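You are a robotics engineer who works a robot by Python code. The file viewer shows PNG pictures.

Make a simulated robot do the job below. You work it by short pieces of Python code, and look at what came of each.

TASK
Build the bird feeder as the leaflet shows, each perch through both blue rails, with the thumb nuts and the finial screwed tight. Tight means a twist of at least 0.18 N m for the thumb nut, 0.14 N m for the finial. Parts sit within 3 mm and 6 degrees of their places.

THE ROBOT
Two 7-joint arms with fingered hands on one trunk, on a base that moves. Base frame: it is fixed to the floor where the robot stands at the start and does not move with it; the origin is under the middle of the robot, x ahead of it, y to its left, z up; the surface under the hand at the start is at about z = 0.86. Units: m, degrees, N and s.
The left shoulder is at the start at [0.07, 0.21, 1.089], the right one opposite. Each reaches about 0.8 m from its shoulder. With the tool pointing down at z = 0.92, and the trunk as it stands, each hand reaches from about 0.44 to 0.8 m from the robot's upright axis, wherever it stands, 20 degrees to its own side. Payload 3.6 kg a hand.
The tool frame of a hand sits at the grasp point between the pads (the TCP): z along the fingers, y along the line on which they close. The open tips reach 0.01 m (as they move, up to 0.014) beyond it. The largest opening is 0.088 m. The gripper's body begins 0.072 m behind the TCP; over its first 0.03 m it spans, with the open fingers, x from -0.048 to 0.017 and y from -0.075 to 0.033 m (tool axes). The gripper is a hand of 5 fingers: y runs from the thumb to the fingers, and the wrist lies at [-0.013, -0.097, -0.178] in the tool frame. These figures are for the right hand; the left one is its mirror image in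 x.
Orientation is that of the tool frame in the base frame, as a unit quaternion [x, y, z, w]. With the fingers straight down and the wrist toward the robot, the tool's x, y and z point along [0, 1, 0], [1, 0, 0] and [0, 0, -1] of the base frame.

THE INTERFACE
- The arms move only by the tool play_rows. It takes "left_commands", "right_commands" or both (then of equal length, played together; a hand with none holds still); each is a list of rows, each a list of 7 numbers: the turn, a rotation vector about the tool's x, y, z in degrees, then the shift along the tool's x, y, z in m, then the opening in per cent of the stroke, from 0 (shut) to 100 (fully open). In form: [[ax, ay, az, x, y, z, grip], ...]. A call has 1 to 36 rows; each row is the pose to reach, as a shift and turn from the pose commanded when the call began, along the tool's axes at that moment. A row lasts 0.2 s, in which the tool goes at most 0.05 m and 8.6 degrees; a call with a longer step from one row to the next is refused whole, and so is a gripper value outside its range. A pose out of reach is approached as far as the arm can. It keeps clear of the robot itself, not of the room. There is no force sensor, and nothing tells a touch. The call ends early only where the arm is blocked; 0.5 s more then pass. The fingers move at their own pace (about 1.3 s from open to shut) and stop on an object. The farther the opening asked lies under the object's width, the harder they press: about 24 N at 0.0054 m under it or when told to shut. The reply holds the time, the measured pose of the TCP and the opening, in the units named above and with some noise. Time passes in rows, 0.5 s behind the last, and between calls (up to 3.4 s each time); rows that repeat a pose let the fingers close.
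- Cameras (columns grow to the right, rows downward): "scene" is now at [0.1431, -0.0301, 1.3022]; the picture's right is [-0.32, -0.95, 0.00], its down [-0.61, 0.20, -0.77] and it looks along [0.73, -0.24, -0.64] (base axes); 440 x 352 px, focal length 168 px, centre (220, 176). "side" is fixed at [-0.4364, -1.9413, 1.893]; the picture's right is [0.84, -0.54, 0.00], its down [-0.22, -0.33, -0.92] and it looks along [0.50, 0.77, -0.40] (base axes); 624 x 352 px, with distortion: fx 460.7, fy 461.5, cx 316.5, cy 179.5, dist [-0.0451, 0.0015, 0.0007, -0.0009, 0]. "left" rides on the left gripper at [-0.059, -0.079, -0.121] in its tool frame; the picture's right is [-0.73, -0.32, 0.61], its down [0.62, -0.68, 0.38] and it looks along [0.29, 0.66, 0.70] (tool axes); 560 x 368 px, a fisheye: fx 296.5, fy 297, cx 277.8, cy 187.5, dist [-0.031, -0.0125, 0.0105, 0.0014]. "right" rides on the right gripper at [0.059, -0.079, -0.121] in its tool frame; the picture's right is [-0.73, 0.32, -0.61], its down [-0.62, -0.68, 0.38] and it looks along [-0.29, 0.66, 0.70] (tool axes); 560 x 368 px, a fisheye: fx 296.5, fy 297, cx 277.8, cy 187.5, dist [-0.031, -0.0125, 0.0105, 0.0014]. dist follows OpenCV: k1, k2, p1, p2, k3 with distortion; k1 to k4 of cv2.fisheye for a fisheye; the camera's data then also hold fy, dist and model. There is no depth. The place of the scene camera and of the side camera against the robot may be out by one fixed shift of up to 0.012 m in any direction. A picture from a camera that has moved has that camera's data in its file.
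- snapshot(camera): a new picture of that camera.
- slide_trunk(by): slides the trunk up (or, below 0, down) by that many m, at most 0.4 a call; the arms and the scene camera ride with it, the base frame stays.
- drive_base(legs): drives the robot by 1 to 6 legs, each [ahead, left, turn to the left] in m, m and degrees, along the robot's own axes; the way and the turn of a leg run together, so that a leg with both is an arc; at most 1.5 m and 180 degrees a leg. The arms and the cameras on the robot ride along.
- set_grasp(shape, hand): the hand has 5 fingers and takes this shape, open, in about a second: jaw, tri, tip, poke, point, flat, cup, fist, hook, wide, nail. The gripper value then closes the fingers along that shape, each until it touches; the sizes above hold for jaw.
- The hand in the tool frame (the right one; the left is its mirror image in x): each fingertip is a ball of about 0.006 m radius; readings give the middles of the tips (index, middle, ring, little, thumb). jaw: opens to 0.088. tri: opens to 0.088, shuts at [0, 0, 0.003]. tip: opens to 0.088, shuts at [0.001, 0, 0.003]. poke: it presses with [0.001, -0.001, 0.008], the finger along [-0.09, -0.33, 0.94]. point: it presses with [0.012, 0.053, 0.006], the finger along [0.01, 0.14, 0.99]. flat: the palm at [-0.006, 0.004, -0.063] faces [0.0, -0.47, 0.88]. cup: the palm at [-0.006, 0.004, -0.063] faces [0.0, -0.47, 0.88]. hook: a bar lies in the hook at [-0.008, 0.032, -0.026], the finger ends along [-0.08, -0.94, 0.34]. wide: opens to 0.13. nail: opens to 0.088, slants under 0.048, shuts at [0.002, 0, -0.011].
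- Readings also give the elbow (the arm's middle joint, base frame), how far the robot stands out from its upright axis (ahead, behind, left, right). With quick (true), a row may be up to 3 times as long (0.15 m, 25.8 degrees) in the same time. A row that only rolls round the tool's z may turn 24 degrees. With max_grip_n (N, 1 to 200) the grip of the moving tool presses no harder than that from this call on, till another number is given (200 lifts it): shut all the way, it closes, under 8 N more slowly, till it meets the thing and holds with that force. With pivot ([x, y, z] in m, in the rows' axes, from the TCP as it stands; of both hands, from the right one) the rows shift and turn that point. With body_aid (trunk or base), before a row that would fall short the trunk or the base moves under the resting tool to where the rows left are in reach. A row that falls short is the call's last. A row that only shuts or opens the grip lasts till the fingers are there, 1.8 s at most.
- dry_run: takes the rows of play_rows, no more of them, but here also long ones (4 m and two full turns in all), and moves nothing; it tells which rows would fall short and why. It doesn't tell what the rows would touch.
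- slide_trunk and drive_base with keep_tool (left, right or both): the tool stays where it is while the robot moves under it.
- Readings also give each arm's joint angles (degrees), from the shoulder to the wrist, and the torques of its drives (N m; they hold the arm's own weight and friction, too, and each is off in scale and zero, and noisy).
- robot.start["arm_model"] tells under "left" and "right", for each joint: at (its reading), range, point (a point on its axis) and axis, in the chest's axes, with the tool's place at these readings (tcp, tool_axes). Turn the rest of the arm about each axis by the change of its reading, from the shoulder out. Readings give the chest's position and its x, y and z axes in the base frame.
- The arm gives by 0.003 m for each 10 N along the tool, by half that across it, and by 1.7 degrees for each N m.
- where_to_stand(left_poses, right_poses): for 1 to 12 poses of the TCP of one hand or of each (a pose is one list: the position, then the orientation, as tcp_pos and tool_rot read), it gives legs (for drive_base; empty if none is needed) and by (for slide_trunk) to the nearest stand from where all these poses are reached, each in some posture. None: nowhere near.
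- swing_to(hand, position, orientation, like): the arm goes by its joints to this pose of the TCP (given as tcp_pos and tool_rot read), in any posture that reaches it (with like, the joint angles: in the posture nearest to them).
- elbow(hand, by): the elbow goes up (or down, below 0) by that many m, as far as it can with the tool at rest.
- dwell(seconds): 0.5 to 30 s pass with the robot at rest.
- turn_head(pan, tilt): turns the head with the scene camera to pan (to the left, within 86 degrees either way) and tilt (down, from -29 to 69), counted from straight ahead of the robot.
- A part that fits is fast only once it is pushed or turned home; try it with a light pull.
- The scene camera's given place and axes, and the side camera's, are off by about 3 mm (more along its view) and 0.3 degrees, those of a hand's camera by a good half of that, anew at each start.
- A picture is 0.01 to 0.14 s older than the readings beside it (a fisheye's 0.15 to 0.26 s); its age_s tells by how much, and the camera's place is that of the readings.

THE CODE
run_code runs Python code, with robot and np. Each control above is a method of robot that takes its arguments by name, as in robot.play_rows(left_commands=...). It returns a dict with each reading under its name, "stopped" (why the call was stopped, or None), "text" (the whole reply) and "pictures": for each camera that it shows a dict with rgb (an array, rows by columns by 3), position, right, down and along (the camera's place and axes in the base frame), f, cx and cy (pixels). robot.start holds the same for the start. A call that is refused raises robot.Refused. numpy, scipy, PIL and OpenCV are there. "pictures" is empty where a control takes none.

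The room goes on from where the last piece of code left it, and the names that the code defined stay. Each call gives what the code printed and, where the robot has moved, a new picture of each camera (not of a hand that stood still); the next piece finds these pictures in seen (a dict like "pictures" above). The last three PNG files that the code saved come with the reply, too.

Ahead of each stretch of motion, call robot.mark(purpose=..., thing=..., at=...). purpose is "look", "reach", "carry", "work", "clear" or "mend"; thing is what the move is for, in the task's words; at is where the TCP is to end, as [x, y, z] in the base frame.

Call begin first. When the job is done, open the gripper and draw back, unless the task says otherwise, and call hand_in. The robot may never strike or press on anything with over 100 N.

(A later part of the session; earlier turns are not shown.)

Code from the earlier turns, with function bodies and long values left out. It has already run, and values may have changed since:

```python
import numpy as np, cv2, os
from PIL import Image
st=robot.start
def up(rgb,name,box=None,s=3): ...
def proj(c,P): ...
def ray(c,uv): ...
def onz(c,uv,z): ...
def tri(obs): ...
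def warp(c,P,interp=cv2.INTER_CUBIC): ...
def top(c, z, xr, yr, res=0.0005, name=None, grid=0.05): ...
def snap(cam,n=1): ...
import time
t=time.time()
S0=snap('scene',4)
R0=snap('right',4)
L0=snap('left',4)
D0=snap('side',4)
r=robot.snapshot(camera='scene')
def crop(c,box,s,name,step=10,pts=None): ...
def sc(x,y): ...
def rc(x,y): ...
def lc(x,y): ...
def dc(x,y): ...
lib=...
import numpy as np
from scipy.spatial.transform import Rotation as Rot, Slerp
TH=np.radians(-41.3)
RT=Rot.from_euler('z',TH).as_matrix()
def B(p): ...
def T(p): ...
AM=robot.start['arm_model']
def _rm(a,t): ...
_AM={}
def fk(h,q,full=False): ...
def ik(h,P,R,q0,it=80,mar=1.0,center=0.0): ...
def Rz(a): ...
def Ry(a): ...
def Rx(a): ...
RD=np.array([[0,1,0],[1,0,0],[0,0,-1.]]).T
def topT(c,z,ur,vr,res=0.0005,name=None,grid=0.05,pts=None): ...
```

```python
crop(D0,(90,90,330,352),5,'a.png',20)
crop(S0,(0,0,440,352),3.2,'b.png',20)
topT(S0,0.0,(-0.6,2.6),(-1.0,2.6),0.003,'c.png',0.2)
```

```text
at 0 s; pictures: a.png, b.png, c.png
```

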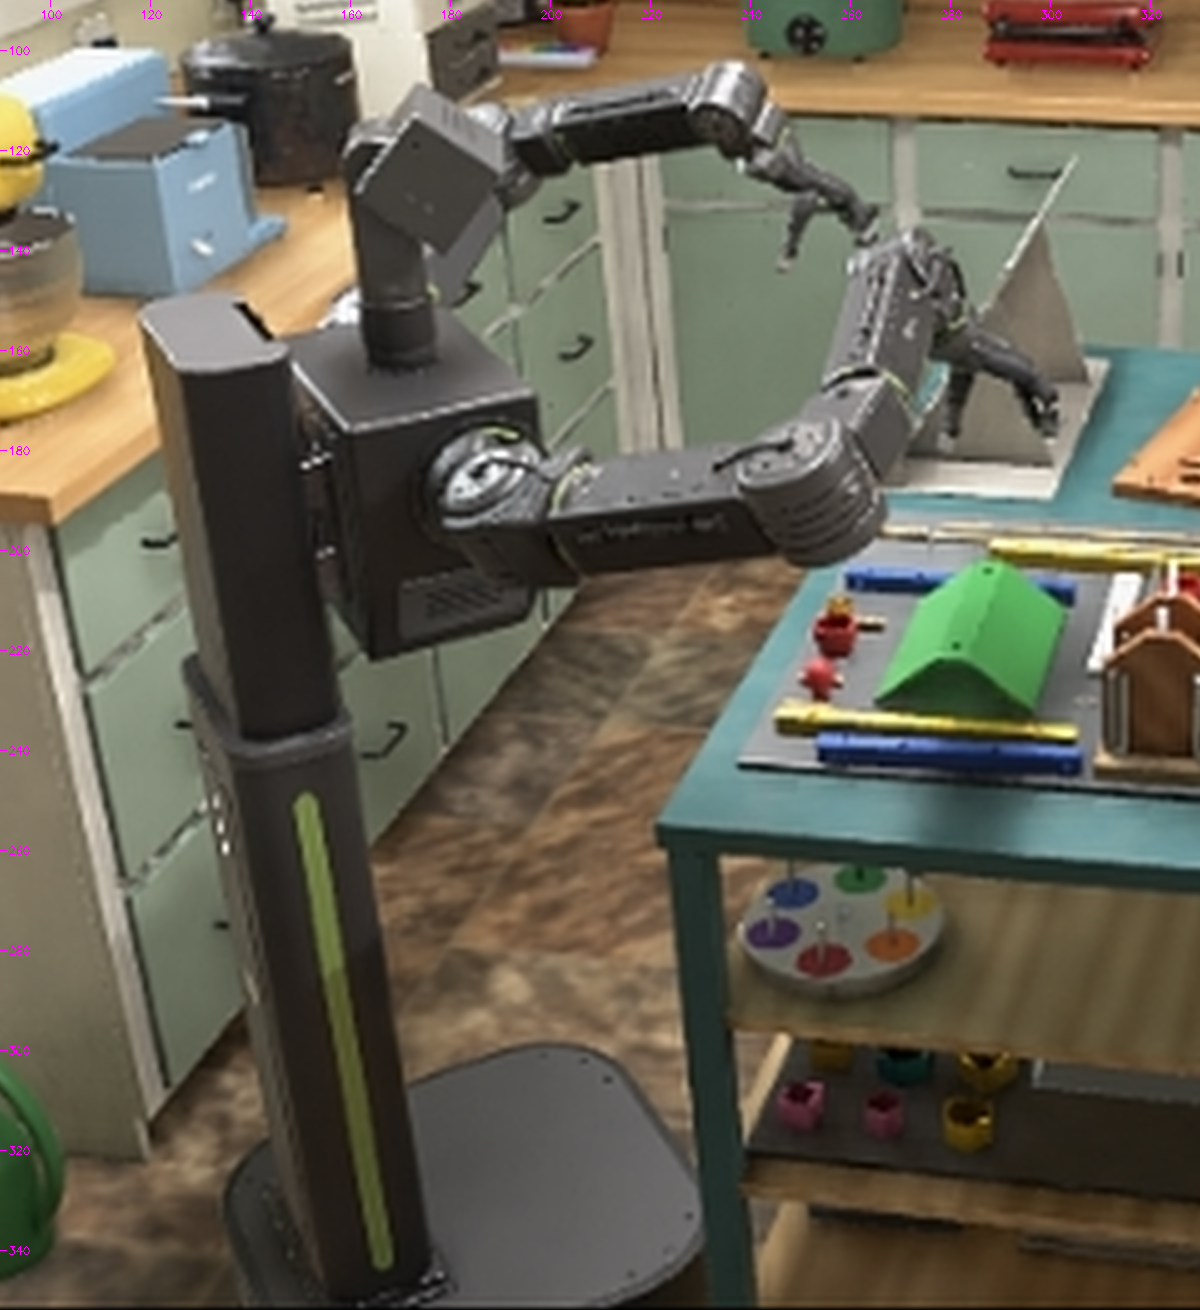

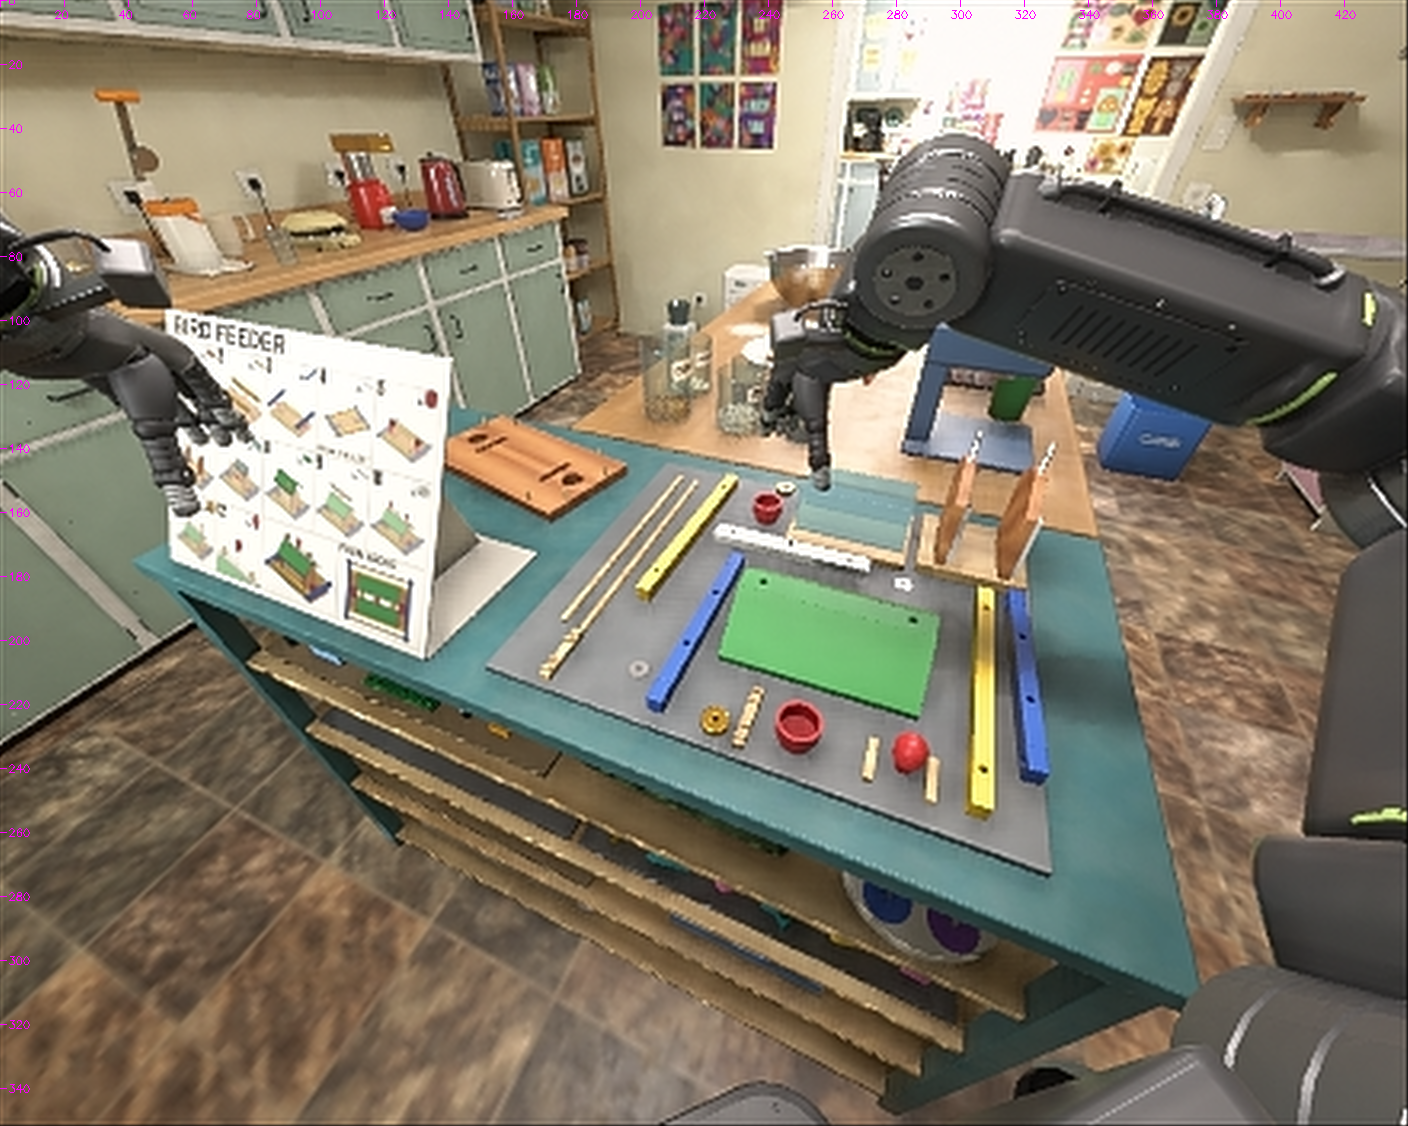

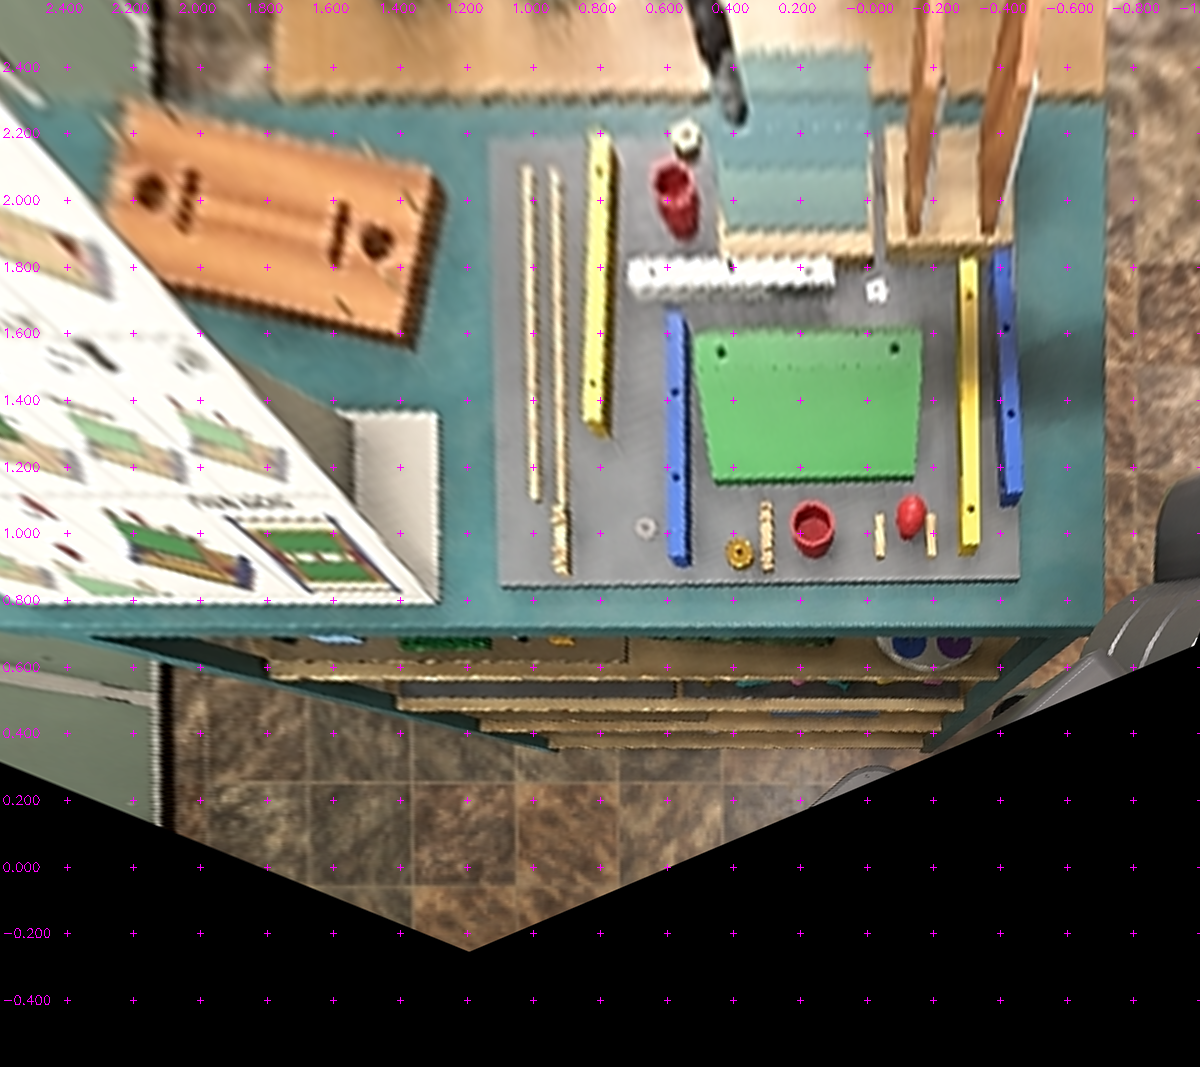

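```python
def dz(x,y): return (90+x/5,90+y/5)
outl=[dz(*p) for p in [(410,1085),(530,1045),(570,1042),(610,1055),(680,1160),(702,1205),(690,1245),(600,1305),(270,1135),(235,1165),(222,1200),(235,1260)]]
for z in [0.15,0.2,0.25]: print(z,onz(D0,outl,z)[:,:2].round(3).tolist())
print(onz(S0,[(205,352),(222,344),(238,338),(250,341),(260,352)],0.2)[:,:2].round(3).tolist())
# left camera look pose at the leaflet
CAMR={}
for h,c in [('left',L0),('right',R0)]:
    R=Rot.from_quat(st[h+'_tool_rot']).as_matrix()
    M=np.array([R.T@c[k] for k in ['right','down','along']]).T; U,_,V=np.linalg.svd(M); CAMR[h]=U@V
print(CAMR)
```

```text
0.15 [[0.025, 0.326], [0.169, 0.322], [0.212, 0.302], [0.243, 0.253], [0.241, 0.036], [0.233, -0.044], [0.198, -0.094], [0.085, -0.126], [-0.136, 0.324], [-0.183, 0.294], [-0.209, 0.243], [-0.219, 0.142]]
0.2 [[0.012, 0.261], [0.152, 0.257], [0.193, 0.237], [0.224, 0.19], [0.222, -0.021], [0.214, -0.099], [0.18, -0.147], [0.07, -0.178], [-0.145, 0.259], [-0.19, 0.23], [-0.215, 0.181], [-0.225, 0.082]]
0.25 [[-0.001, 0.196], [0.134, 0.192], [0.175, 0.173], [0.204, 0.127], [0.202, -0.077], [0.195, -0.153], [0.161, -0.2], [0.055, -0.23], [-0.154, 0.194], [-0.197, 0.166], [-0.222, 0.118], [-0.231, 0.022]]
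[[0.231, 0.012], [0.231, -0.07], [0.226, -0.149], [0.199, -0.198], [0.153, -0.225]]
{'left': array([[-0.72471764,  0.62423534,  0.29174404],
       [-0.32253468, -0.68147779,  0.65693181],
       [ 0.60889714,  0.3819925 ,  0.69521652]]), 'right': array([[-0.72559523, -0.62322681, -0.29171887],
       [ 0.32152153, -0.68187042,  0.65702103],
       [-0.60838759,  0.38293743,  0.69514276]])}
at 0 s; pictures: none, as the robot has not moved
```

```python
lib2=r'''
def ikall(h,P,R,nphi=24):
    # analytic-free: seeds by elbow swivel, numeric refine with elbow target
    m=_AM[h]; out=[]
    seeds=SEEDS[h]
    for s in seeds:
        q,ep,er=ik(h,P,R,s,it=40)
        if ep<1e-3 and er<0.3: out.append(q)
    return out
SEEDS={h:[np.array(s,float) for s in [[118,60,-94,112,81,-75,52],[60,40,-60,70,60,-40,20],[30,30,-30,80,40,-40,0],[90,70,-100,50,90,-30,-40],[90,70,-100,50,20,-40,100],[50,90,-90,60,120,-40,0]]] for h in ['left','right']}
def selfmotion(h,P,R,q,step=6,n=40):
    out=[q]; m=_AM[h]; lo=m['rng'][:,0]+1; hi=m['rng'][:,1]-1
    for sg in [1,-1]:
        qq=q.copy(); prev=None; seq=[]
        for k in range(n):
            p,r,pts,axs=fk(h,qq,True); J=np.r_[np.cross(axs,p-pts).T,0.3*axs.T]
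            nv=np.linalg.svd(J)[2][-1]
            if prev is None: nv=nv*np.sign(nv[0]+1e-9)*sg
            elif nv@prev<0: nv=-nv
            prev=nv; q2=qq+step*nv
            if (q2<lo).any() or (q2>hi).any(): break
            q2,ep,er=ik(h,P,R,q2,it=5)
            if ep>1e-3: break
            qq=q2; seq.append(qq)
        out=(out+seq) if sg==1 else (seq[::-1]+out)
    return out
def armpts(h,q,cp,cR):
    p,r,pts,axs=fk(h,q,True)
    sgn=1 if h=='right' else -1
    seg=[(pts[1],pts[3],0.055),(pts[3],pts[5],0.052),(pts[5],pts[6],0.045),(pts[6],p+r@np.array([-0.014*sgn,0,-0.08]),0.045)]
    X=[];rad=[]
    for a,b,rr in seg:
        for t in np.linspace(0,1,9): X.append(a+(b-a)*t); rad.append(rr)
    X.append(p+r@np.array([0.059*sgn,-0.079,-0.121]));rad.append(0.03)
    return np.array(X)@cR.T+cp,np.array(rad)
def dleaf(X):
    # table frame: leaflet sheet + strut as a prism
    u,v,z=X[:,0],X[:,1],X[:,2]
    poly=np.array([[0.345,0.86],[0.495,1.125],[0.50,1.12],[0.46,1.04],[0.50,0.87],[0.54,0.865],[0.54,0.86]])
    Q=np.c_[u,z]; d=np.full(len(X),9.); inside=np.zeros(len(X),bool)
    for i in range(len(poly)):
        a=poly[i];b=poly[(i+1)%len(poly)]; t=np.clip((Q-a)@(b-a)/((b-a)@(b-a)),0,1)
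        d=np.minimum(d,np.linalg.norm(Q-a-t[:,None]*(b-a),axis=1))
        inside^=((a[1]>z)!=(b[1]>z))&(u<(b[0]-a[0])*(z-a[1])/(b[1]-a[1]+1e-12)+a[0])
    d[inside]=0
    dv=np.maximum(0,np.maximum(0.472-v,v-0.895))
    return np.hypot(d,dv)
def dbox(X,lo,hi): return np.linalg.norm(np.maximum(0,np.maximum(np.array(lo)-X,X-np.array(hi))),axis=1)
OBS={'jars':([0.93,0.17,0.8],[1.15,0.52,1.04]),'grinder':([0.96,-0.14,0.8],[1.16,0.08,1.2]),'gables':([0.67,-0.09,0.8],[0.79,0.02,1.02]),'panes':([0.68,0.04,0.8],[0.77,0.2,0.96]),'table':([0.33,-0.21,0],[0.85,0.93,0.90])}
def clear(h,q,cp,cR):
    X,rad=armpts(h,q,cp,cR)
    d={'leaf':(dleaf(X)-rad).min()}
    for k,(lo,hi) in OBS.items():
        dd=dbox(X,lo,hi)-rad
        d[k]=dd[:27].min()
    return d
def test(h,P,R,stand):
    u0,v0,hd,zc=stand; cp=np.array([u0,v0,zc]); cR=Rz(hd)
    Pl=cR.T@(np.array(P)-cp); Rl=cR.T@R
    w=Pl+Rl@np.array([-0.013*(1 if h=='right' else -1),-0.097,-0.178]); ext=np.linalg.norm(w-_AM[h]['pt'][1])
    if ext>0.6: return None
    for s in SEEDS[h]:
        q,ep,er=ik(h,Pl,Rl,s,it=40)
        if ep<1e-3 and er<0.3: break
    else: return None
    qs=selfmotion(h,Pl,Rl,q,step=10,n=15)
    cl=np.array([min(clear(h,q,cp,cR).values()) for q in qs])
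    return ext,cl,qs
def Rt(yaw,pitch=0,roll=0):
    # yaw: heading of the fingers side (tool y); pitch>0: tips lean forward; roll about tool y
    return Rz(yaw)@Ry(-pitch)@RD@Ry(roll)
'''
exec(lib2); open('/workdir/lib2.py','w').write(lib2)
C=np.array([0.70,0.62,0]);Lx=np.array([0.208,0.978,0]);Sx=np.array([0.978,-0.208,0]);Z=np.array([0,0,1.])
poses={'yN':(C-0.07*Sx+0.89*Z,Rt(-12)),'yF':(C+0.07*Sx+0.89*Z,Rt(-12)),'bR':(C-0.14*Lx+0.89*Z,Rt(78)),'bL':(C+0.14*Lx+0.89*Z,Rt(78)),'gL':(C+0.08*Lx+1.02*Z,Rt(78)),'pN':(C-0.04*Sx+1.06*Z,Rt(-12)),'pF':(C+0.04*Sx+1.06*Z,Rt(-12)),
 'pickY1':([0.655,0.315,0.875],Rt(90)),'pickY2':([0.53,-0.05,0.875],Rt(90)),'pickB1':([0.5,0.23,0.875],Rt(90)),'gab':([0.73,-0.06,0.98],Rt(90)),'pane':([0.72,0.12,0.95],Rt(0))}
t=time.time()
for stand in [(0.08,0.45,0,1.15),(0.04,0.42,30,1.15),(0.03,0.35,50,1.15),(0.05,0.3,70,1.15),(0.08,0.25,90,1.15),(0.08,0.35,90,1.15)]:
    print(stand)
    s=''
    for k,(P,R) in poses.items():
        r=test('right',P,R,stand)
        s+=' %s:%s'%(k,'--' if r is None else '%.2f[%.0f..%.0f]'%(r[0],r[1].min()*100,r[1].max()*100))
    print(s)
print(time.time()-t)
```

```text
(0.08, 0.45, 0, 1.15)
 yN:0.56[-5..-5] yF:-- bR:0.54[5..8] bL:-- gL:-- pN:-- pF:-- pickY1:0.53[3..3] pickY2:-- pickB1:0.39[6..6] gab:-- pane:0.49[6..6]
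(0.04, 0.42, 30, 1.15)
 yN:0.50[-4..-4] yF:0.58[-5..-0] bR:0.48[2..8] bL:-- gL:-- pN:0.52[8..8] pF:0.57[6..9] pickY1:0.48[3..3] pickY2:0.55[6..6] pickB1:0.35[6..6] gab:-- pane:0.45[6..6]
(0.03, 0.35, 50, 1.15)
 yN:0.49[-3..-2] yF:0.56[1..3] bR:0.45[3..8] bL:-- gL:0.58[-0..6] pN:0.50[8..8] pF:0.55[9..10] pickY1:0.45[3..3] pickY2:0.53[6..6] pickB1:0.32[6..6] gab:-- pane:0.42[6..6]
(0.05, 0.3, 70, 1.15)
 yN:0.45[-1..-1] yF:0.52[6..6] bR:0.41[2..8] bL:0.59[-3..0] gL:0.54[6..10] pN:0.46[8..8] pF:-- pickY1:0.42[3..3] pickY2:0.53[6..6] pickB1:0.31[6..6] gab:-- pane:0.40[6..6]
(0.08, 0.25, 90, 1.15)
 yN:0.41[-5..-4] yF:0.49[8..8] bR:0.39[2..8] bL:0.56[2..4] gL:0.51[9..11] pN:0.43[8..8] pF:0.47[12..13] pickY1:0.40[3..3] pickY2:-- pickB1:0.31[6..6] gab:-- pane:0.39[6..6]
(0.08, 0.35, 90, 1.15)
 yN:0.34[-2..-0] yF:0.44[5..7] bR:0.38[8..8] bL:0.50[1..2] gL:0.46[4..9] pN:0.36[8..8] pF:0.41[9..13] pickY1:0.44[3..3] pickY2:-- pickB1:-- gab:-- pane:0.46[6..6]
3.2050411701202393
at 0 s; pictures: none, as the robot has not moved
```

```python
crop(L0,(370,0,560,260),5.2,'a.png',10)
crop(R0,(0,0,290,190),5,'b.png',10)
crop(R0,(0,165,330,368),4.5,'c.png',10)
```

```text
at 0 s; pictures: a.png, b.png, c.png
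```

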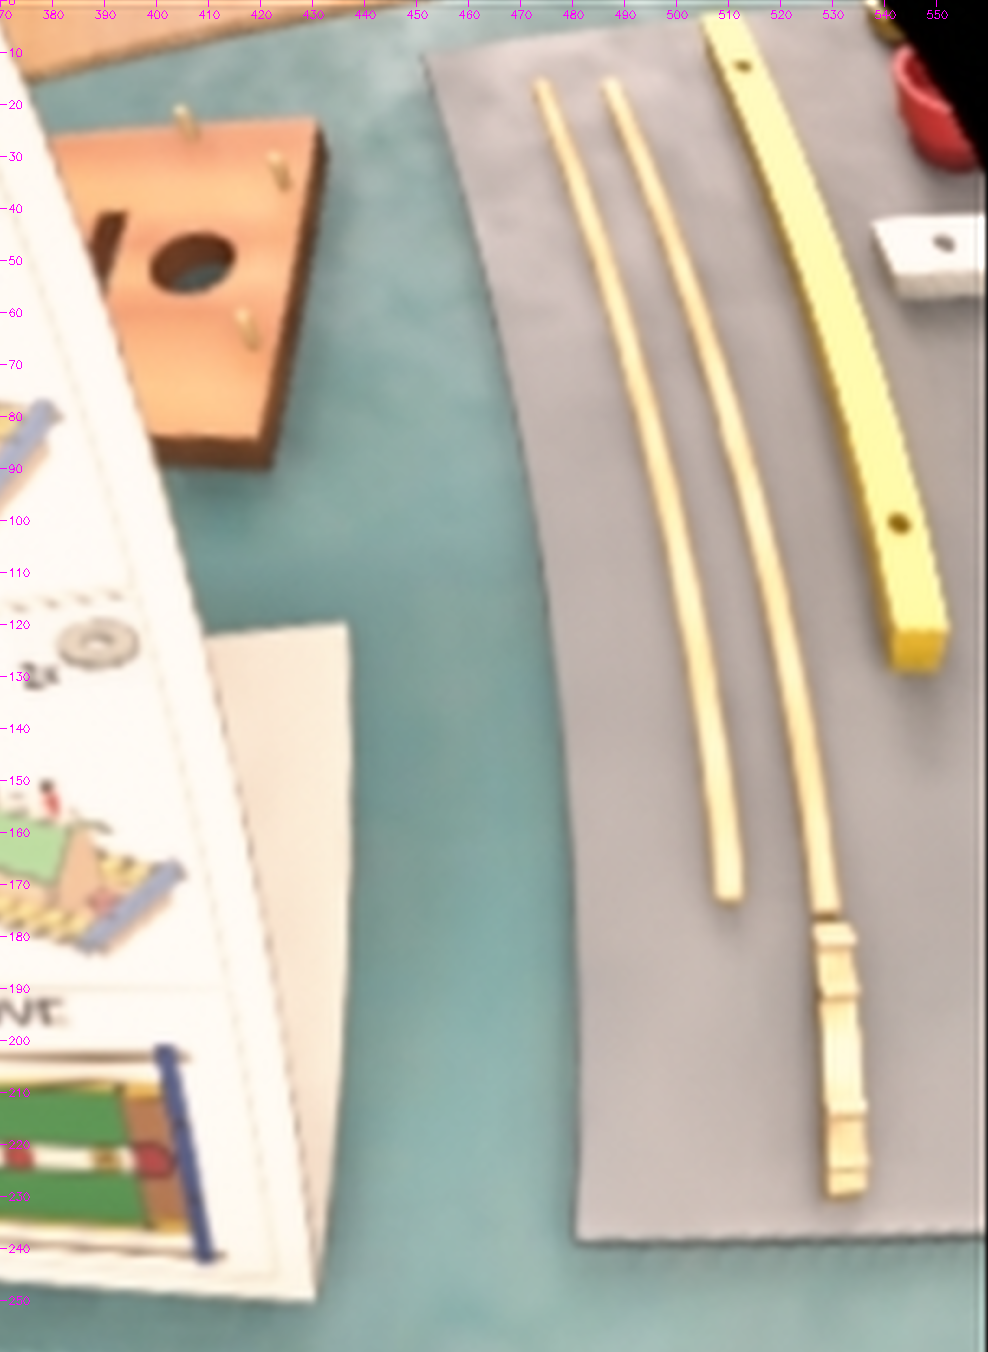

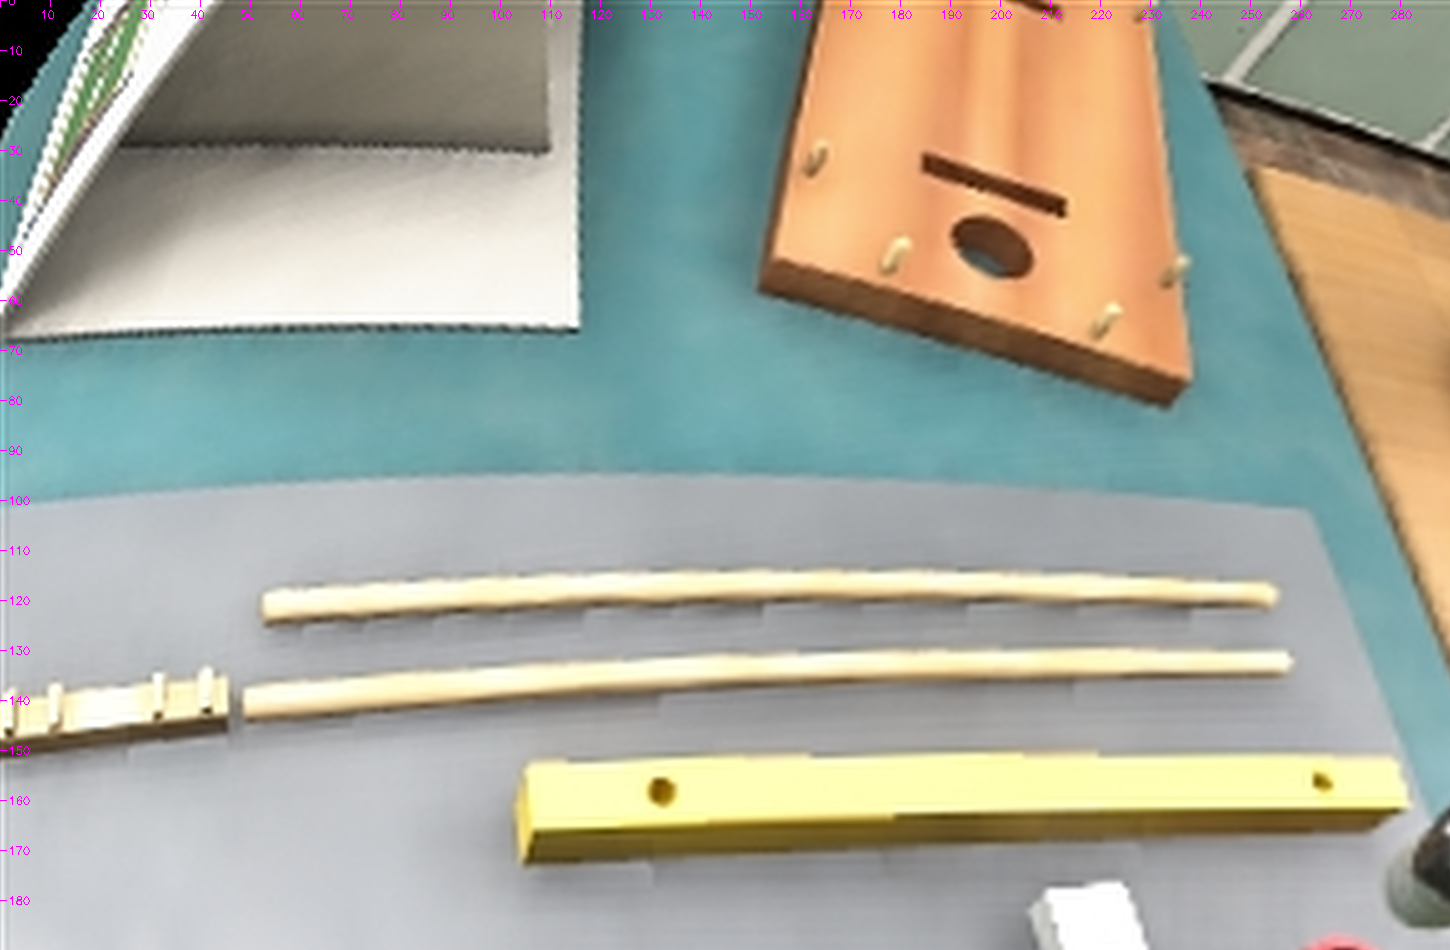

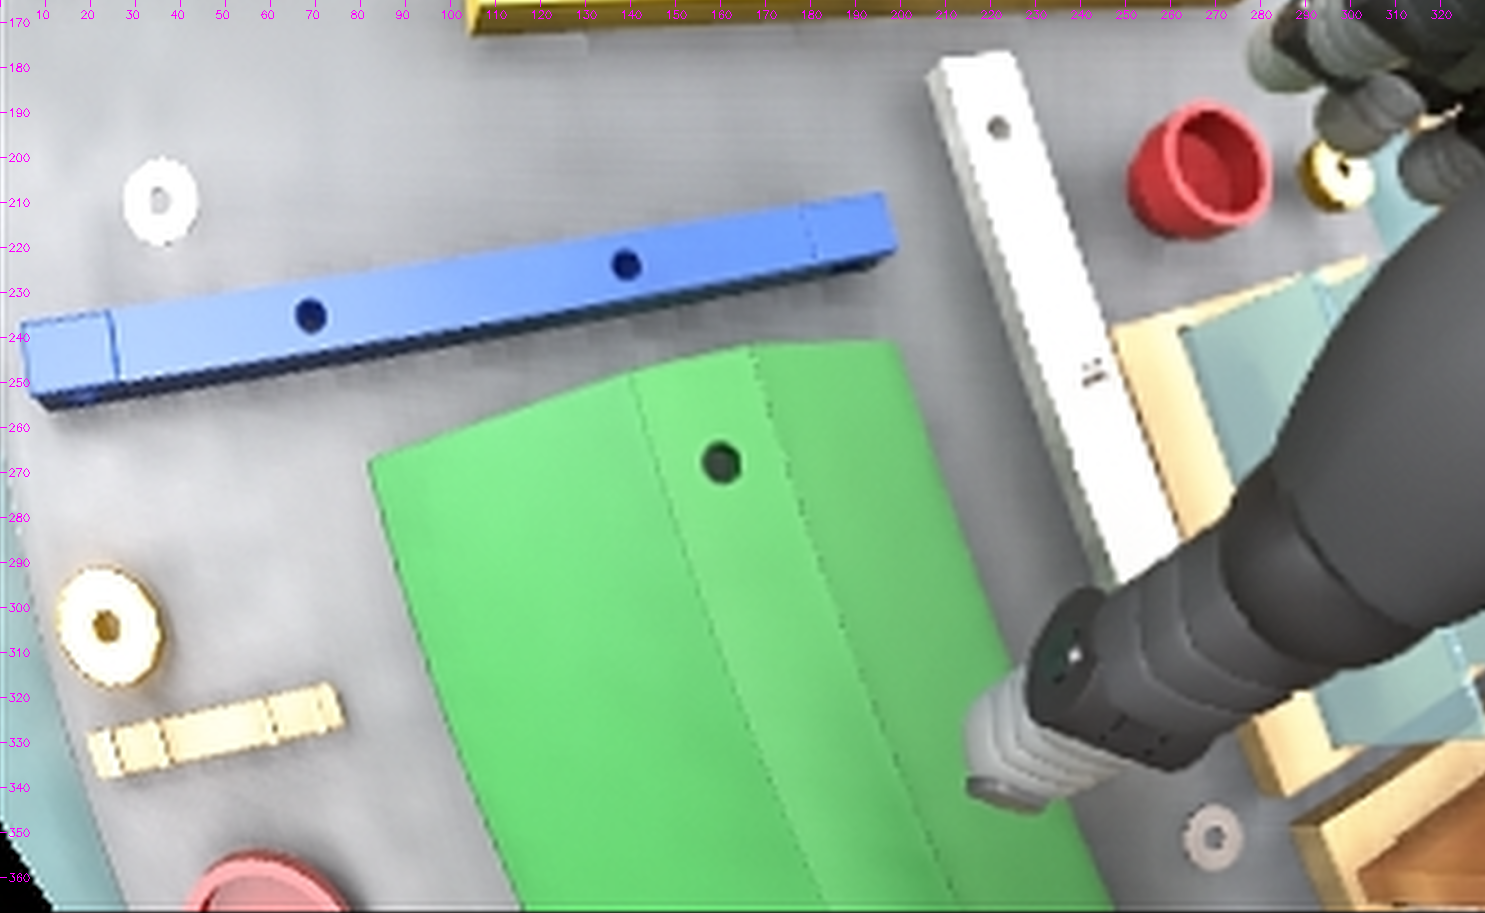

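```python
def la(x,y): return (370+x/5.2,y/5.2)
def rb(x,y): return (x/5,y/5)
def rcc(x,y): return (x/4.5,165+y/4.5)
F=dict(standc=(la(347,624),rb(579,326)),matc=(la(421,57),rb(1311,511)),bNtop=(la(260,438),rb(772,258)),bNbot=(la(271,468),rb(757,290)),bFtop=(la(317,120),rb(1191,378)),
 pin1top=(la(243,316),rb(902,245)),pin2top=(la(275,158),rb(1112,311)),pin3top=(la(180,111),rb(1184,262)),cuphole=(la(192,263),rb(992,247)),
 yh1=(la(899,523),rb(662,791)),yh2=(la(743,66),rb(1322,781)),p1n=(la(730,897),rb(264,606)),p1f=(la(539,82),rb(1274,595)),p2f=(la(609,81),rb(1290,662)),whole=(la(944,242),rcc(998,127)),ynt=(la(948,629),rb(533,829)),ynb=(la(938,670),rb(524,864)))
for k,(a,b) in F.items():
    P,e=tri([(L0,a),(R0,b)]); print(k,T(P).round(4),e)
for z in [0.862,0.866]:
    print(T(onz(R0,[rcc(368,461),rcc(893,341),rcc(521,908),rcc(1113,905)],z)).round(4))
for z in [0.91,0.915,0.92]:
    print(T(onz(R0,[rcc(629,374),rcc(752,344),rcc(721,462)],z)).round(4))
print(T(onz(R0,[rcc(311,316),rcc(626,265),rcc(20,324),rcc(32,396),rcc(884,192),rcc(897,247)],0.882)).round(4))
print(T(onz(R0,[rcc(161,201),rcc(1214,838),rcc(122,201),rcc(199,201)],0.864)).round(4))
```

```text
standc [0.5414 0.48   0.8595] [array([0.6, 1.1]), array([ 0.9, -0.8])]
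matc [0.8086 0.4216 0.8627] [array([0.4, 0.6]), array([ 0.6, -0.5])]
bNtop [0.6045 0.5024 0.8742] [array([0.6, 1. ]), array([ 1. , -0.8])]
bNbot [0.605  0.5029 0.8587] [array([0.6, 1.1]), array([ 1. , -0.8])]
bFtop [0.7611 0.4686 0.8751] [array([0.4, 0.7]), array([ 0.7, -0.5])]
pin1top [0.6465 0.5022 0.8872] [array([0.7, 1.1]), array([ 1.1, -0.8])]
pin2top [0.7248 0.4845 0.8877] [array([0.7, 1.2]), array([ 1.1, -0.9])]
pin3top [0.7675 0.5201 0.8868] [array([0.5, 0.9]), array([ 0.8, -0.6])]
cuphole [0.6919 0.5233 0.8743] [array([0.6, 1. ]), array([ 1. , -0.8])]
yh1 [0.5433 0.3056 0.8862] [array([0.6, 1.1]), array([ 1.1, -1. ])]
yh2 [0.745  0.2986 0.8858] [array([0.6, 1. ]), array([ 1. , -0.8])]
p1n [0.4457 0.3723 0.8708] [array([0.6, 1.1]), array([ 1. , -0.9])]
p1f [0.7689 0.3774 0.8702] [array([0.6, 1.1]), array([ 1.1, -0.9])]
p2f [0.764  0.3498 0.871 ] [array([0.5, 0.9]), array([ 0.9, -0.7])]
whole [0.6567 0.2518 0.8787] [array([0.7, 1.2]), array([ 1.3, -1.1])]
ynt [0.5102 0.2988 0.8857] [array([0.6, 1.1]), array([ 1., -1.])]
ynb [0.5105 0.2991 0.8666] [array([0.5, 1. ]), array([ 0.9, -0.9])]
[[0.4615 0.1963 0.862 ]
 [0.6104 0.1993 0.862 ]
 [0.463  0.0864 0.862 ]
 [0.6145 0.0287 0.862 ]]
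[[0.4613 0.1957 0.866 ]
 [0.6084 0.1987 0.866 ]
 [0.4628 0.0872 0.866 ]
 [0.6124 0.0302 0.866 ]]
[[0.5216 0.1972 0.91  ]
 [0.5519 0.1984 0.91  ]
 [0.5368 0.1745 0.91  ]]
[[0.5203 0.1964 0.915 ]
 [0.55   0.1975 0.915 ]
 [0.5352 0.1741 0.915 ]]
[[0.519  0.1956 0.92  ]
 [0.5482 0.1967 0.92  ]
 [0.5336 0.1737 0.92  ]]
[[0.454  0.2276 0.882 ]
 [0.5351 0.2278 0.882 ]
 [0.3791 0.2353 0.882 ]
 [0.3799 0.2193 0.882 ]
 [0.6106 0.2358 0.882 ]
 [0.6097 0.2205 0.882 ]]
[[0.4181 0.265  0.864 ]
 [0.6527 0.033  0.864 ]
 [0.4072 0.2663 0.864 ]
 [0.4287 0.2638 0.864 ]]
at 0 s; pictures: none, as the robot has not moved
```

```python
C=np.array([0.7145,0.632,0]);Lx=np.array([0.211,0.9775,0]);Sx=np.array([0.9775,-0.211,0])
OBS['table']=([0.33,-0.21,0],[0.85,0.93,0.87])
def u0max(hd,gap=0.035):
    a=np.radians(hd); return 0.33-gap-((0.215-0.08)*abs(np.cos(a))+(0.21-0.08)*abs(np.sin(a))+0.08)
print([round(u0max(h),3) for h in [0,30,45,60,75,90]])
poses={'yN168':(C-0.072*Sx+0.89*Z,Rt(168)),'yN':(C-0.072*Sx+0.89*Z,Rt(-12)),'yF':(C+0.072*Sx+0.89*Z,Rt(-12)),'bR':(C-0.142*Lx+0.89*Z,Rt(78)),'bL':(C+0.142*Lx+0.89*Z,Rt(78)),
'pNL':(C-0.072*Sx+0.1*Lx+0.90*Z,Rt(78)),'pFL':(C+0.072*Sx+0.1*Lx+0.90*Z,Rt(60)),'cupL':(C+0.111*Lx+0.90*Z,Rt(70)),'gL':(C+0.08*Lx+1.0*Z,Rt(78)),
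'pickY1':([0.644,0.302,0.875],Rt(90)),'pickY2':([0.52,-0.055,0.875],Rt(90)),'pickB1':([0.495,0.228,0.875],Rt(90))}
t=time.time()
for hd in [60,75,90]:
  for v0 in [0.15,0.25,0.35]:
    for zc in [1.1,1.22]:
        stand=(u0max(hd),v0,hd,zc); s=''
        for k,(P,R) in poses.items():
            r=test('right',P,R,stand)
            s+=' %s:%s'%(k,'--' if r is None else '%.2f[%.0f..%.0f]'%(r[0],r[1].min()*100,r[1].max()*100))
        print(hd,v0,zc,s)
print(time.time()-t)
```

```text
[np.float64(0.08), np.float64(0.033), np.float64(0.028), np.float64(0.035), np.float64(0.054), np.float64(0.085)]
60 0.15 1.1  yN168:-- yN:-- yF:-- bR:0.52[5..11] bL:-- pNL:-- pFL:-- cupL:-- gL:-- pickY1:0.42[2..2] pickY2:0.38[9..9] pickB1:0.26[2..9]
60 0.15 1.22  yN168:-- yN:-- yF:-- bR:0.54[10..11] bL:-- pNL:-- pFL:-- cupL:-- gL:-- pickY1:0.45[2..2] pickY2:0.42[9..9] pickB1:0.31[9..9]
60 0.25 1.1  yN168:-- yN:0.54[-4..-3] yF:-- bR:0.47[4..11] bL:-- pNL:-- pFL:-- cupL:-- gL:-- pickY1:0.41[2..2] pickY2:0.46[9..9] pickB1:0.27[7..9]
60 0.25 1.22  yN168:-- yN:0.56[-4..-3] yF:-- bR:0.49[10..11] bL:-- pNL:-- pFL:-- cupL:-- gL:-- pickY1:0.44[2..2] pickY2:0.48[9..9] pickB1:0.32[9..9]
60 0.35 1.1  yN168:-- yN:0.46[-1..-1] yF:0.54[3..5] bR:0.44[10..11] bL:-- pNL:0.53[1..5] pFL:-- cupL:0.58[-4..2] gL:0.57[2..5] pickY1:0.42[2..2] pickY2:-- pickB1:0.31[9..9]
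60 0.35 1.22  yN168:-- yN:0.48[-1..-1] yF:0.56[-2..4] bR:0.46[11..11] bL:-- pNL:0.55[-4..4] pFL:-- cupL:0.60[-5..-0] gL:0.57[-2..10] pickY1:0.45[2..2] pickY2:0.56[9..9] pickB1:0.35[9..9]
75 0.15 1.1  yN168:-- yN:0.57[-5..-4] yF:-- bR:0.47[6..10] bL:-- pNL:-- pFL:-- cupL:-- gL:-- pickY1:0.39[2..2] pickY2:0.41[9..9] pickB1:--
75 0.15 1.22  yN168:-- yN:0.58[-5..-4] yF:-- bR:0.49[10..11] bL:-- pNL:-- pFL:-- cupL:-- gL:-- pickY1:0.42[2..2] pickY2:0.44[9..9] pickB1:0.29[9..9]
75 0.25 1.1  yN168:-- yN:0.48[-1..-1] yF:0.55[4..6] bR:0.43[4..11] bL:-- pNL:0.55[2..5] pFL:-- cupL:0.59[-2..3] gL:0.58[4..6] pickY1:0.39[2..2] pickY2:0.49[9..9] pickB1:0.27[9..9]
75 0.25 1.22  yN168:-- yN:0.50[-1..-0] yF:0.57[3..4] bR:0.45[11..11] bL:-- pNL:0.56[-2..4] pFL:-- cupL:-- gL:0.57[-1..10] pickY1:0.42[2..2] pickY2:-- pickB1:0.31[9..9]
75 0.35 1.1  yN168:-- yN:-- yF:0.49[6..6] bR:0.41[5..11] bL:0.56[-3..1] pNL:0.48[3..5] pFL:0.56[-1..3] cupL:0.53[1..4] gL:0.52[4..6] pickY1:0.42[2..2] pickY2:-- pickB1:0.33[9..9]
75 0.35 1.22  yN168:0.57[4..4] yN:0.43[0..0] yF:0.51[5..7] bR:0.43[8..11] bL:0.58[-5..2] pNL:0.50[3..7] pFL:0.58[-2..4] cupL:0.54[0..6] gL:0.52[3..11] pickY1:0.45[2..2] pickY2:-- pickB1:0.37[9..9]
90 0.15 1.1  yN168:-- yN:0.51[-5..-4] yF:0.57[5..6] bR:0.42[3..11] bL:-- pNL:0.56[0..5] pFL:-- cupL:-- gL:0.59[3..6] pickY1:0.37[2..2] pickY2:-- pickB1:--
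90 0.15 1.22  yN168:-- yN:0.53[-1..-1] yF:0.59[2..4] bR:0.45[7..11] bL:-- pNL:0.58[-1..3] pFL:-- cupL:-- gL:0.59[1..9] pickY1:0.40[2..2] pickY2:-- pickB1:0.28[9..9]
90 0.25 1.1  yN168:-- yN:0.42[-5..-5] yF:0.50[4..8] bR:0.39[4..11] bL:0.57[-0..2] pNL:0.49[7..7] pFL:0.56[4..5] cupL:0.53[5..6] gL:0.53[6..8] pickY1:0.38[2..2] pickY2:-- pickB1:0.29[9..9]
90 0.25 1.22  yN168:0.57[5..5] yN:0.45[1..1] yF:0.52[7..8] bR:0.42[10..11] bL:0.59[-3..2] pNL:0.51[5..7] pFL:0.58[2..5] cupL:0.55[4..7] gL:0.52[10..11] pickY1:0.41[2..2] pickY2:-- pickB1:0.33[9..9]
90 0.35 1.1  yN168:0.50[1..1] yN:0.35[-2..0] yF:0.44[3..6] bR:0.38[11..11] bL:0.51[-1..0] pNL:0.43[1..3] pFL:0.52[0..2] cupL:0.48[1..2] gL:0.48[2..6] pickY1:0.42[2..2] pickY2:-- pickB1:--
90 0.35 1.22  yN168:0.52[4..6] yN:0.38[-1..1] yF:0.47[5..9] bR:0.41[11..11] bL:0.53[3..4] pNL:0.45[5..9] pFL:0.54[4..6] cupL:0.50[4..7] gL:0.47[2..12] pickY1:0.45[2..2] pickY2:-- pickB1:--
10.850342988967896
at 0 s; pictures: none, as the robot has not moved
```

```python
def show(h,poses,stand):
    s=''
    for k,(P,R) in poses.items():
        r=test(h,P,R,stand)
        s+=' %s:%s'%(k,'--' if r is None else '%.2f[%.0f..%.0f]'%(r[0],r[1].min()*100,r[1].max()*100))
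    print(' ',h[0],s)
poses={'yN168':(C-0.072*Sx+0.89*Z,Rt(168)),'yN-12':(C-0.072*Sx+0.89*Z,Rt(-12)),'yF168':(C+0.072*Sx+0.89*Z,Rt(168)),'yF-12':(C+0.072*Sx+0.89*Z,Rt(-12)),'bR':(C-0.142*Lx+0.89*Z,Rt(-102)),'bL':(C+0.142*Lx+0.89*Z,Rt(-102)),
'gR':(C-0.08*Lx+1.0*Z,Rt(-102)),'gL':(C+0.08*Lx+1.0*Z,Rt(-102)),'pN':(C-0.03*Sx+1.07*Z,Rt(168)),'pN-':(C-0.03*Sx+1.07*Z,Rt(-12)),'perchN':(C-0.103*Sx+0.25*Lx+0.89*Z,Rt(168)),'perchF':(C+0.103*Sx+0.25*Lx+0.89*Z,Rt(168))}
for stand in [(0.75,1.19,-90,1.2),(0.88,1.19,-105,1.2),(1.0,1.16,-120,1.2),(1.1,1.08,-135,1.2),(1.15,0.95,-150,1.2),(1.2,0.9,-165,1.2)]:
    print(stand)
    for h in ['left','right']: show(h,poses,stand)
```

```text
(0.75, 1.19, -90, 1.2)
  l  yN168:0.57[10..10] yN-12:-- yF168:0.56[4..4] yF-12:0.56[11..11] bR:-- bL:0.34[11..11] gR:0.53[13..13] gL:0.38[16..16] pN:0.55[14..14] pN-:-- perchN:0.35[10..11] perchF:0.33[13..13]
  r  yN168:-- yN-12:0.49[-5..-4] yF168:-- yF-12:0.54[-6..3] bR:0.57[-3..6] bL:0.36[5..11] gR:0.50[1..11] gL:0.37[8..17] pN:-- pN-:0.48[2..10] perchN:-- perchF:--
(0.88, 1.19, -105, 1.2)
  l  yN168:0.58[10..10] yN-12:-- yF168:0.54[4..4] yF-12:-- bR:-- bL:0.38[11..11] gR:0.54[13..13] gL:0.40[16..16] pN:0.55[14..14] pN-:-- perchN:0.39[10..11] perchF:0.30[13..13]
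  r  yN168:-- yN-12:0.55[-5..-2] yF168:-- yF-12:0.57[3..8] bR:-- bL:0.35[-0..11] gR:0.53[0..14] gL:0.38[4..18] pN:-- pN-:0.54[1..10] perchN:-- perchF:--
(1.0, 1.16, -120, 1.2)
  l  yN168:0.58[10..10] yN-12:-- yF168:0.51[4..4] yF-12:-- bR:-- bL:0.42[11..11] gR:0.55[13..13] gL:0.43[16..16] pN:0.54[14..14] pN-:-- perchN:0.43[10..11] perchF:0.29[13..13]
  r  yN168:0.58[10..10] yN-12:-- yF168:-- yF-12:-- bR:-- bL:0.37[8..11] gR:0.56[10..14] gL:0.40[7..18] pN:-- pN-:-- perchN:-- perchF:--
(1.1, 1.08, -135, 1.2)
  l  yN168:0.55[8..10] yN-12:-- yF168:0.46[2..4] yF-12:-- bR:0.58[9..11] bL:0.44[11..11] gR:0.53[13..13] gL:0.45[16..16] pN:0.51[9..14] pN-:-- perchN:0.46[10..11] perchF:0.28[4..13]
  r  yN168:0.58[10..10] yN-12:-- yF168:-- yF-12:-- bR:-- bL:0.37[11..11] gR:0.57[14..14] gL:0.41[13..18] pN:0.57[15..15] pN-:-- perchN:0.35[11..11] perchF:--
(1.15, 0.95, -150, 1.2)
  l  yN168:0.49[-4..10] yN-12:-- yF168:0.38[-6..3] yF-12:-- bR:0.52[5..11] bL:0.46[11..11] gR:0.48[13..13] gL:0.44[16..16] pN:0.44[4..14] pN-:-- perchN:0.48[6..11] perchF:0.29[3..13]
  r  yN168:0.54[10..10] yN-12:-- yF168:0.52[5..5] yF-12:0.58[11..11] bR:-- bL:0.35[11..11] gR:0.53[14..14] gL:0.38[17..18] pN:0.51[15..15] pN-:-- perchN:0.33[11..11] perchF:--
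(1.2, 0.9, -165, 1.2)
  l  yN168:0.48[-6..10] yN-12:-- yF168:0.35[-6..2] yF-12:-- bR:0.50[7..11] bL:0.47[11..11] gR:0.46[13..13] gL:0.44[16..16] pN:0.42[6..14] pN-:-- perchN:0.49[5..11] perchF:0.30[7..13]
  r  yN168:0.58[10..10] yN-12:-- yF168:-- yF-12:-- bR:-- bL:0.42[10..11] gR:0.57[14..14] gL:0.44[18..18] pN:0.55[15..15] pN-:-- perchN:0.39[11..11] perchF:0.30[13..13]
at 0 s; pictures: none, as the robot has not moved
```

```python
ps=[robot.snapshot(camera='right') for _ in range(4)]
print(ps[0].keys())
for p in ps:
    c=p['pictures']['right']; print(c['position'],c['along'],c['right'],c['age_s'])
a=np.array([np.asarray(p['pictures']['right']['rgb'],float) for p in ps]); print(a.std(0).mean())
lib3=r'''
def quat(R): return Rot.from_matrix(R).as_quat().tolist()
CUR={}
def note(r):
    for k,v in r.items():
        if k not in('text','pictures','stopped'): CUR[k]=v
    return r
def meas(h):
    return T(CUR[h+'_tcp_pos']), RT.T@Rot.from_quat(CUR[h+'_tool_rot']).as_matrix()
def chest():
    return T(CUR['chest position']), RT.T@np.array(CUR['chest axes']).T
def stand():
    x,y,hd=CUR['robot x, y, heading']; p=T([x,y,0]); return np.array([p[0],p[1],hd-np.degrees(TH)])
CMD={}; GR={'left':100.,'right':100.}
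def sync(h=None):
    for k in ([h] if h else ['left','right']): CMD[k]=meas(k)
def ypr(R):
    # inverse of Rt
    M=R@RD.T
    y=R[:,1]; yaw=np.degrees(np.arctan2(y[1],y[0])); pitch=np.degrees(np.arcsin(y[2]))
    M=(Rz(yaw)@Ry(-pitch)@RD).T@R; roll=np.degrees(np.arctan2(M[0,2],M[0,0]))
    return np.array([yaw,pitch,roll])
def path(start,wps,g0,v=0.035,w=7.0,ease=True):
    # wps: (P,R,grip[,vmax]) ; straight segments, eased at the two ends
    out=[]; P0,R0_=start; g=g0
    for i,wp in enumerate(wps):
        P1=np.array(wp[0],float) if wp[0] is not None else P0; R1=wp[1] if wp[1] is not None else R0_
        g1=wp[2] if len(wp)>2 and wp[2] is not None else g; vv=wp[3] if len(wp)>3 else v
        rv=Rot.from_matrix(R1@R0_.T).as_rotvec(); ang=np.degrees(np.linalg.norm(rv)); d=np.linalg.norm(P1-P0)
        m=max(d/vv,ang/w); n=max(1,int(np.ceil(m-1e-6)))
        wt=np.ones(n)
        if ease and n>=3:
            if i==0: wt=np.r_[0.45,wt]
            if i==len(wps)-1: wt=np.r_[wt,0.45]
        s=np.cumsum(wt)/wt.sum()
        for t in s: out.append((P0+(P1-P0)*t,Rot.from_rotvec(rv*t).as_matrix()@R0_,g+(g1-g)*t))
        P0,R0_,g=P1,R1,g1
    return out
def torows(start,seq):
    P0,R0_=start
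    return [[*map(float,np.degrees(Rot.from_matrix(R0_.T@R).as_rotvec())),*map(float,R0_.T@(P-P0)),float(np.clip(g,0,100))] for P,R,g in seq]
def rep(hs=('right',)):
    for h in hs:
        P,R=meas(h); cp,cR=chest()
        cl=clear(h,np.array(CUR[h+'_joint angles']),cp,cR)
        print(h,'P',P.round(4),'ypr',ypr(R).round(2),'err mm',((P-CMD[h][0])*1000).round(1),'open',CUR[h+'_opening'],'\n   q',CUR[h+'_joint angles'],'tq',CUR[h+'_joint torques'],'elbow',T(CUR[h+'_elbow']).round(3),'clear',{k:round(float(x),3) for k,x in cl.items() if x<0.12})
    print('   stand',stand().round(3),'chest z',CUR['chest position'][2],'t',CUR['time'])
def play(seqs,dry=False,**kw):
    n=max(len(s) for s in seqs.values())
    seqs={h:s+[s[-1]]*(n-len(s)) for h,s in seqs.items()}
    if dry:
        idx=np.unique(np.linspace(0,n-1,min(n,36)).round().astype(int))
        r=robot.dry_run(**{h+'_commands':torows(CMD[h],[s[i] for i in idx]) for h,s in seqs.items()}); print(r['text']); return r
    for i in range(0,n,36):
        r=note(robot.play_rows(**{h+'_commands':torows(CMD[h],s[i:i+36]) for h,s in seqs.items()},**kw))
        for h,s in seqs.items():
            e=s[min(i+36,n)-1]; CMD[h]=(e[0],e[1]); GR[h]=e[2]
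        extra=[l for l in r['text'].split('\n') if not any(l.startswith(k) for k in CUR)]
        if r['stopped'] or any(e.strip() for e in extra): print('STOP',r['stopped'],extra)
        if r['stopped']: break
    rep(list(seqs)); return r
def go(h,wps,dry=False,v=0.035,w=7.0,hold=0,**kw):
    s=path(CMD[h],wps,GR[h],v,w); s=s+[s[-1]]*hold
    return play({h:s},dry,**kw)
def mark(purpose,thing,P): robot.mark(purpose=purpose,thing=thing,at=[round(float(x),4) for x in B(P)])
def pc(w): return w/0.088*100
'''
exec(lib3); open('/workdir/lib3.py','w').write(lib3)
note(st); sync(); rep(['left','right'])
r=go('right',[([0.625,0.302,0.96],Rt(90),45),([0.625,0.302,0.878],None,45)],dry=True); print(r.keys())
```

```text
dict_keys(['stopped', 'text', 'taken', 'pictures'])
[ 0.4363 -0.1817  1.19  ] [ 0.6565 -0.2898 -0.6965] [ 0.3234 -0.726   0.6069] 0.231
[ 0.4363 -0.1817  1.19  ] [ 0.6565 -0.2898 -0.6965] [ 0.3234 -0.726   0.6069] 0.231
[ 0.4363 -0.1817  1.19  ] [ 0.6565 -0.2898 -0.6965] [ 0.3234 -0.726   0.6069] 0.231
[ 0.4363 -0.1817  1.19  ] [ 0.6565 -0.2898 -0.6965] [ 0.3234 -0.726   0.6069] 0.231
3.6136011622689295
left P [0.2964 0.5061 1.1154] ypr [41.3  -0.08 -0.08] err mm [0. 0. 0.] open 0.0878 
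   q [122.5, 45.4, -96.3, 97.5, 85.5, -80.9, 52.7] tq [14.53, -3.68, 7.45, -2.66, -0.35, 0.38, 0.08] elbow [-0.063  0.487  1.212] clear {}
right P [0.5465 0.1602 1.0707] ypr [41.38 -0.08  0.08] err mm [0. 0. 0.] open 0.0876 
   q [118.0, 60.4, -93.7, 112.0, 81.4, -80.9, 52.4] tq [10.88, -3.25, 5.25, -1.83, -0.35, 0.33, 0.14] elbow [ 0.477 -0.197  1.171] clear {}
   stand [-1.00e-03  2.00e-03  4.14e+01] chest z 1.0893 t 0.0
every row is in reach
right fingertips at the last pose, as now bent (base frame): [[0.696, -0.146, 0.877], [0.707, -0.154, 0.876], [0.717, -0.164, 0.879], [0.726, -0.174, 0.895], [0.634, -0.223, 0.878]]
dict_keys(['stopped', 'text', 'every row is in reach', 'right fingertips at the last pose, as now bent (base frame)', 'pictures'])
at 0 s; pictures: scene, side
```

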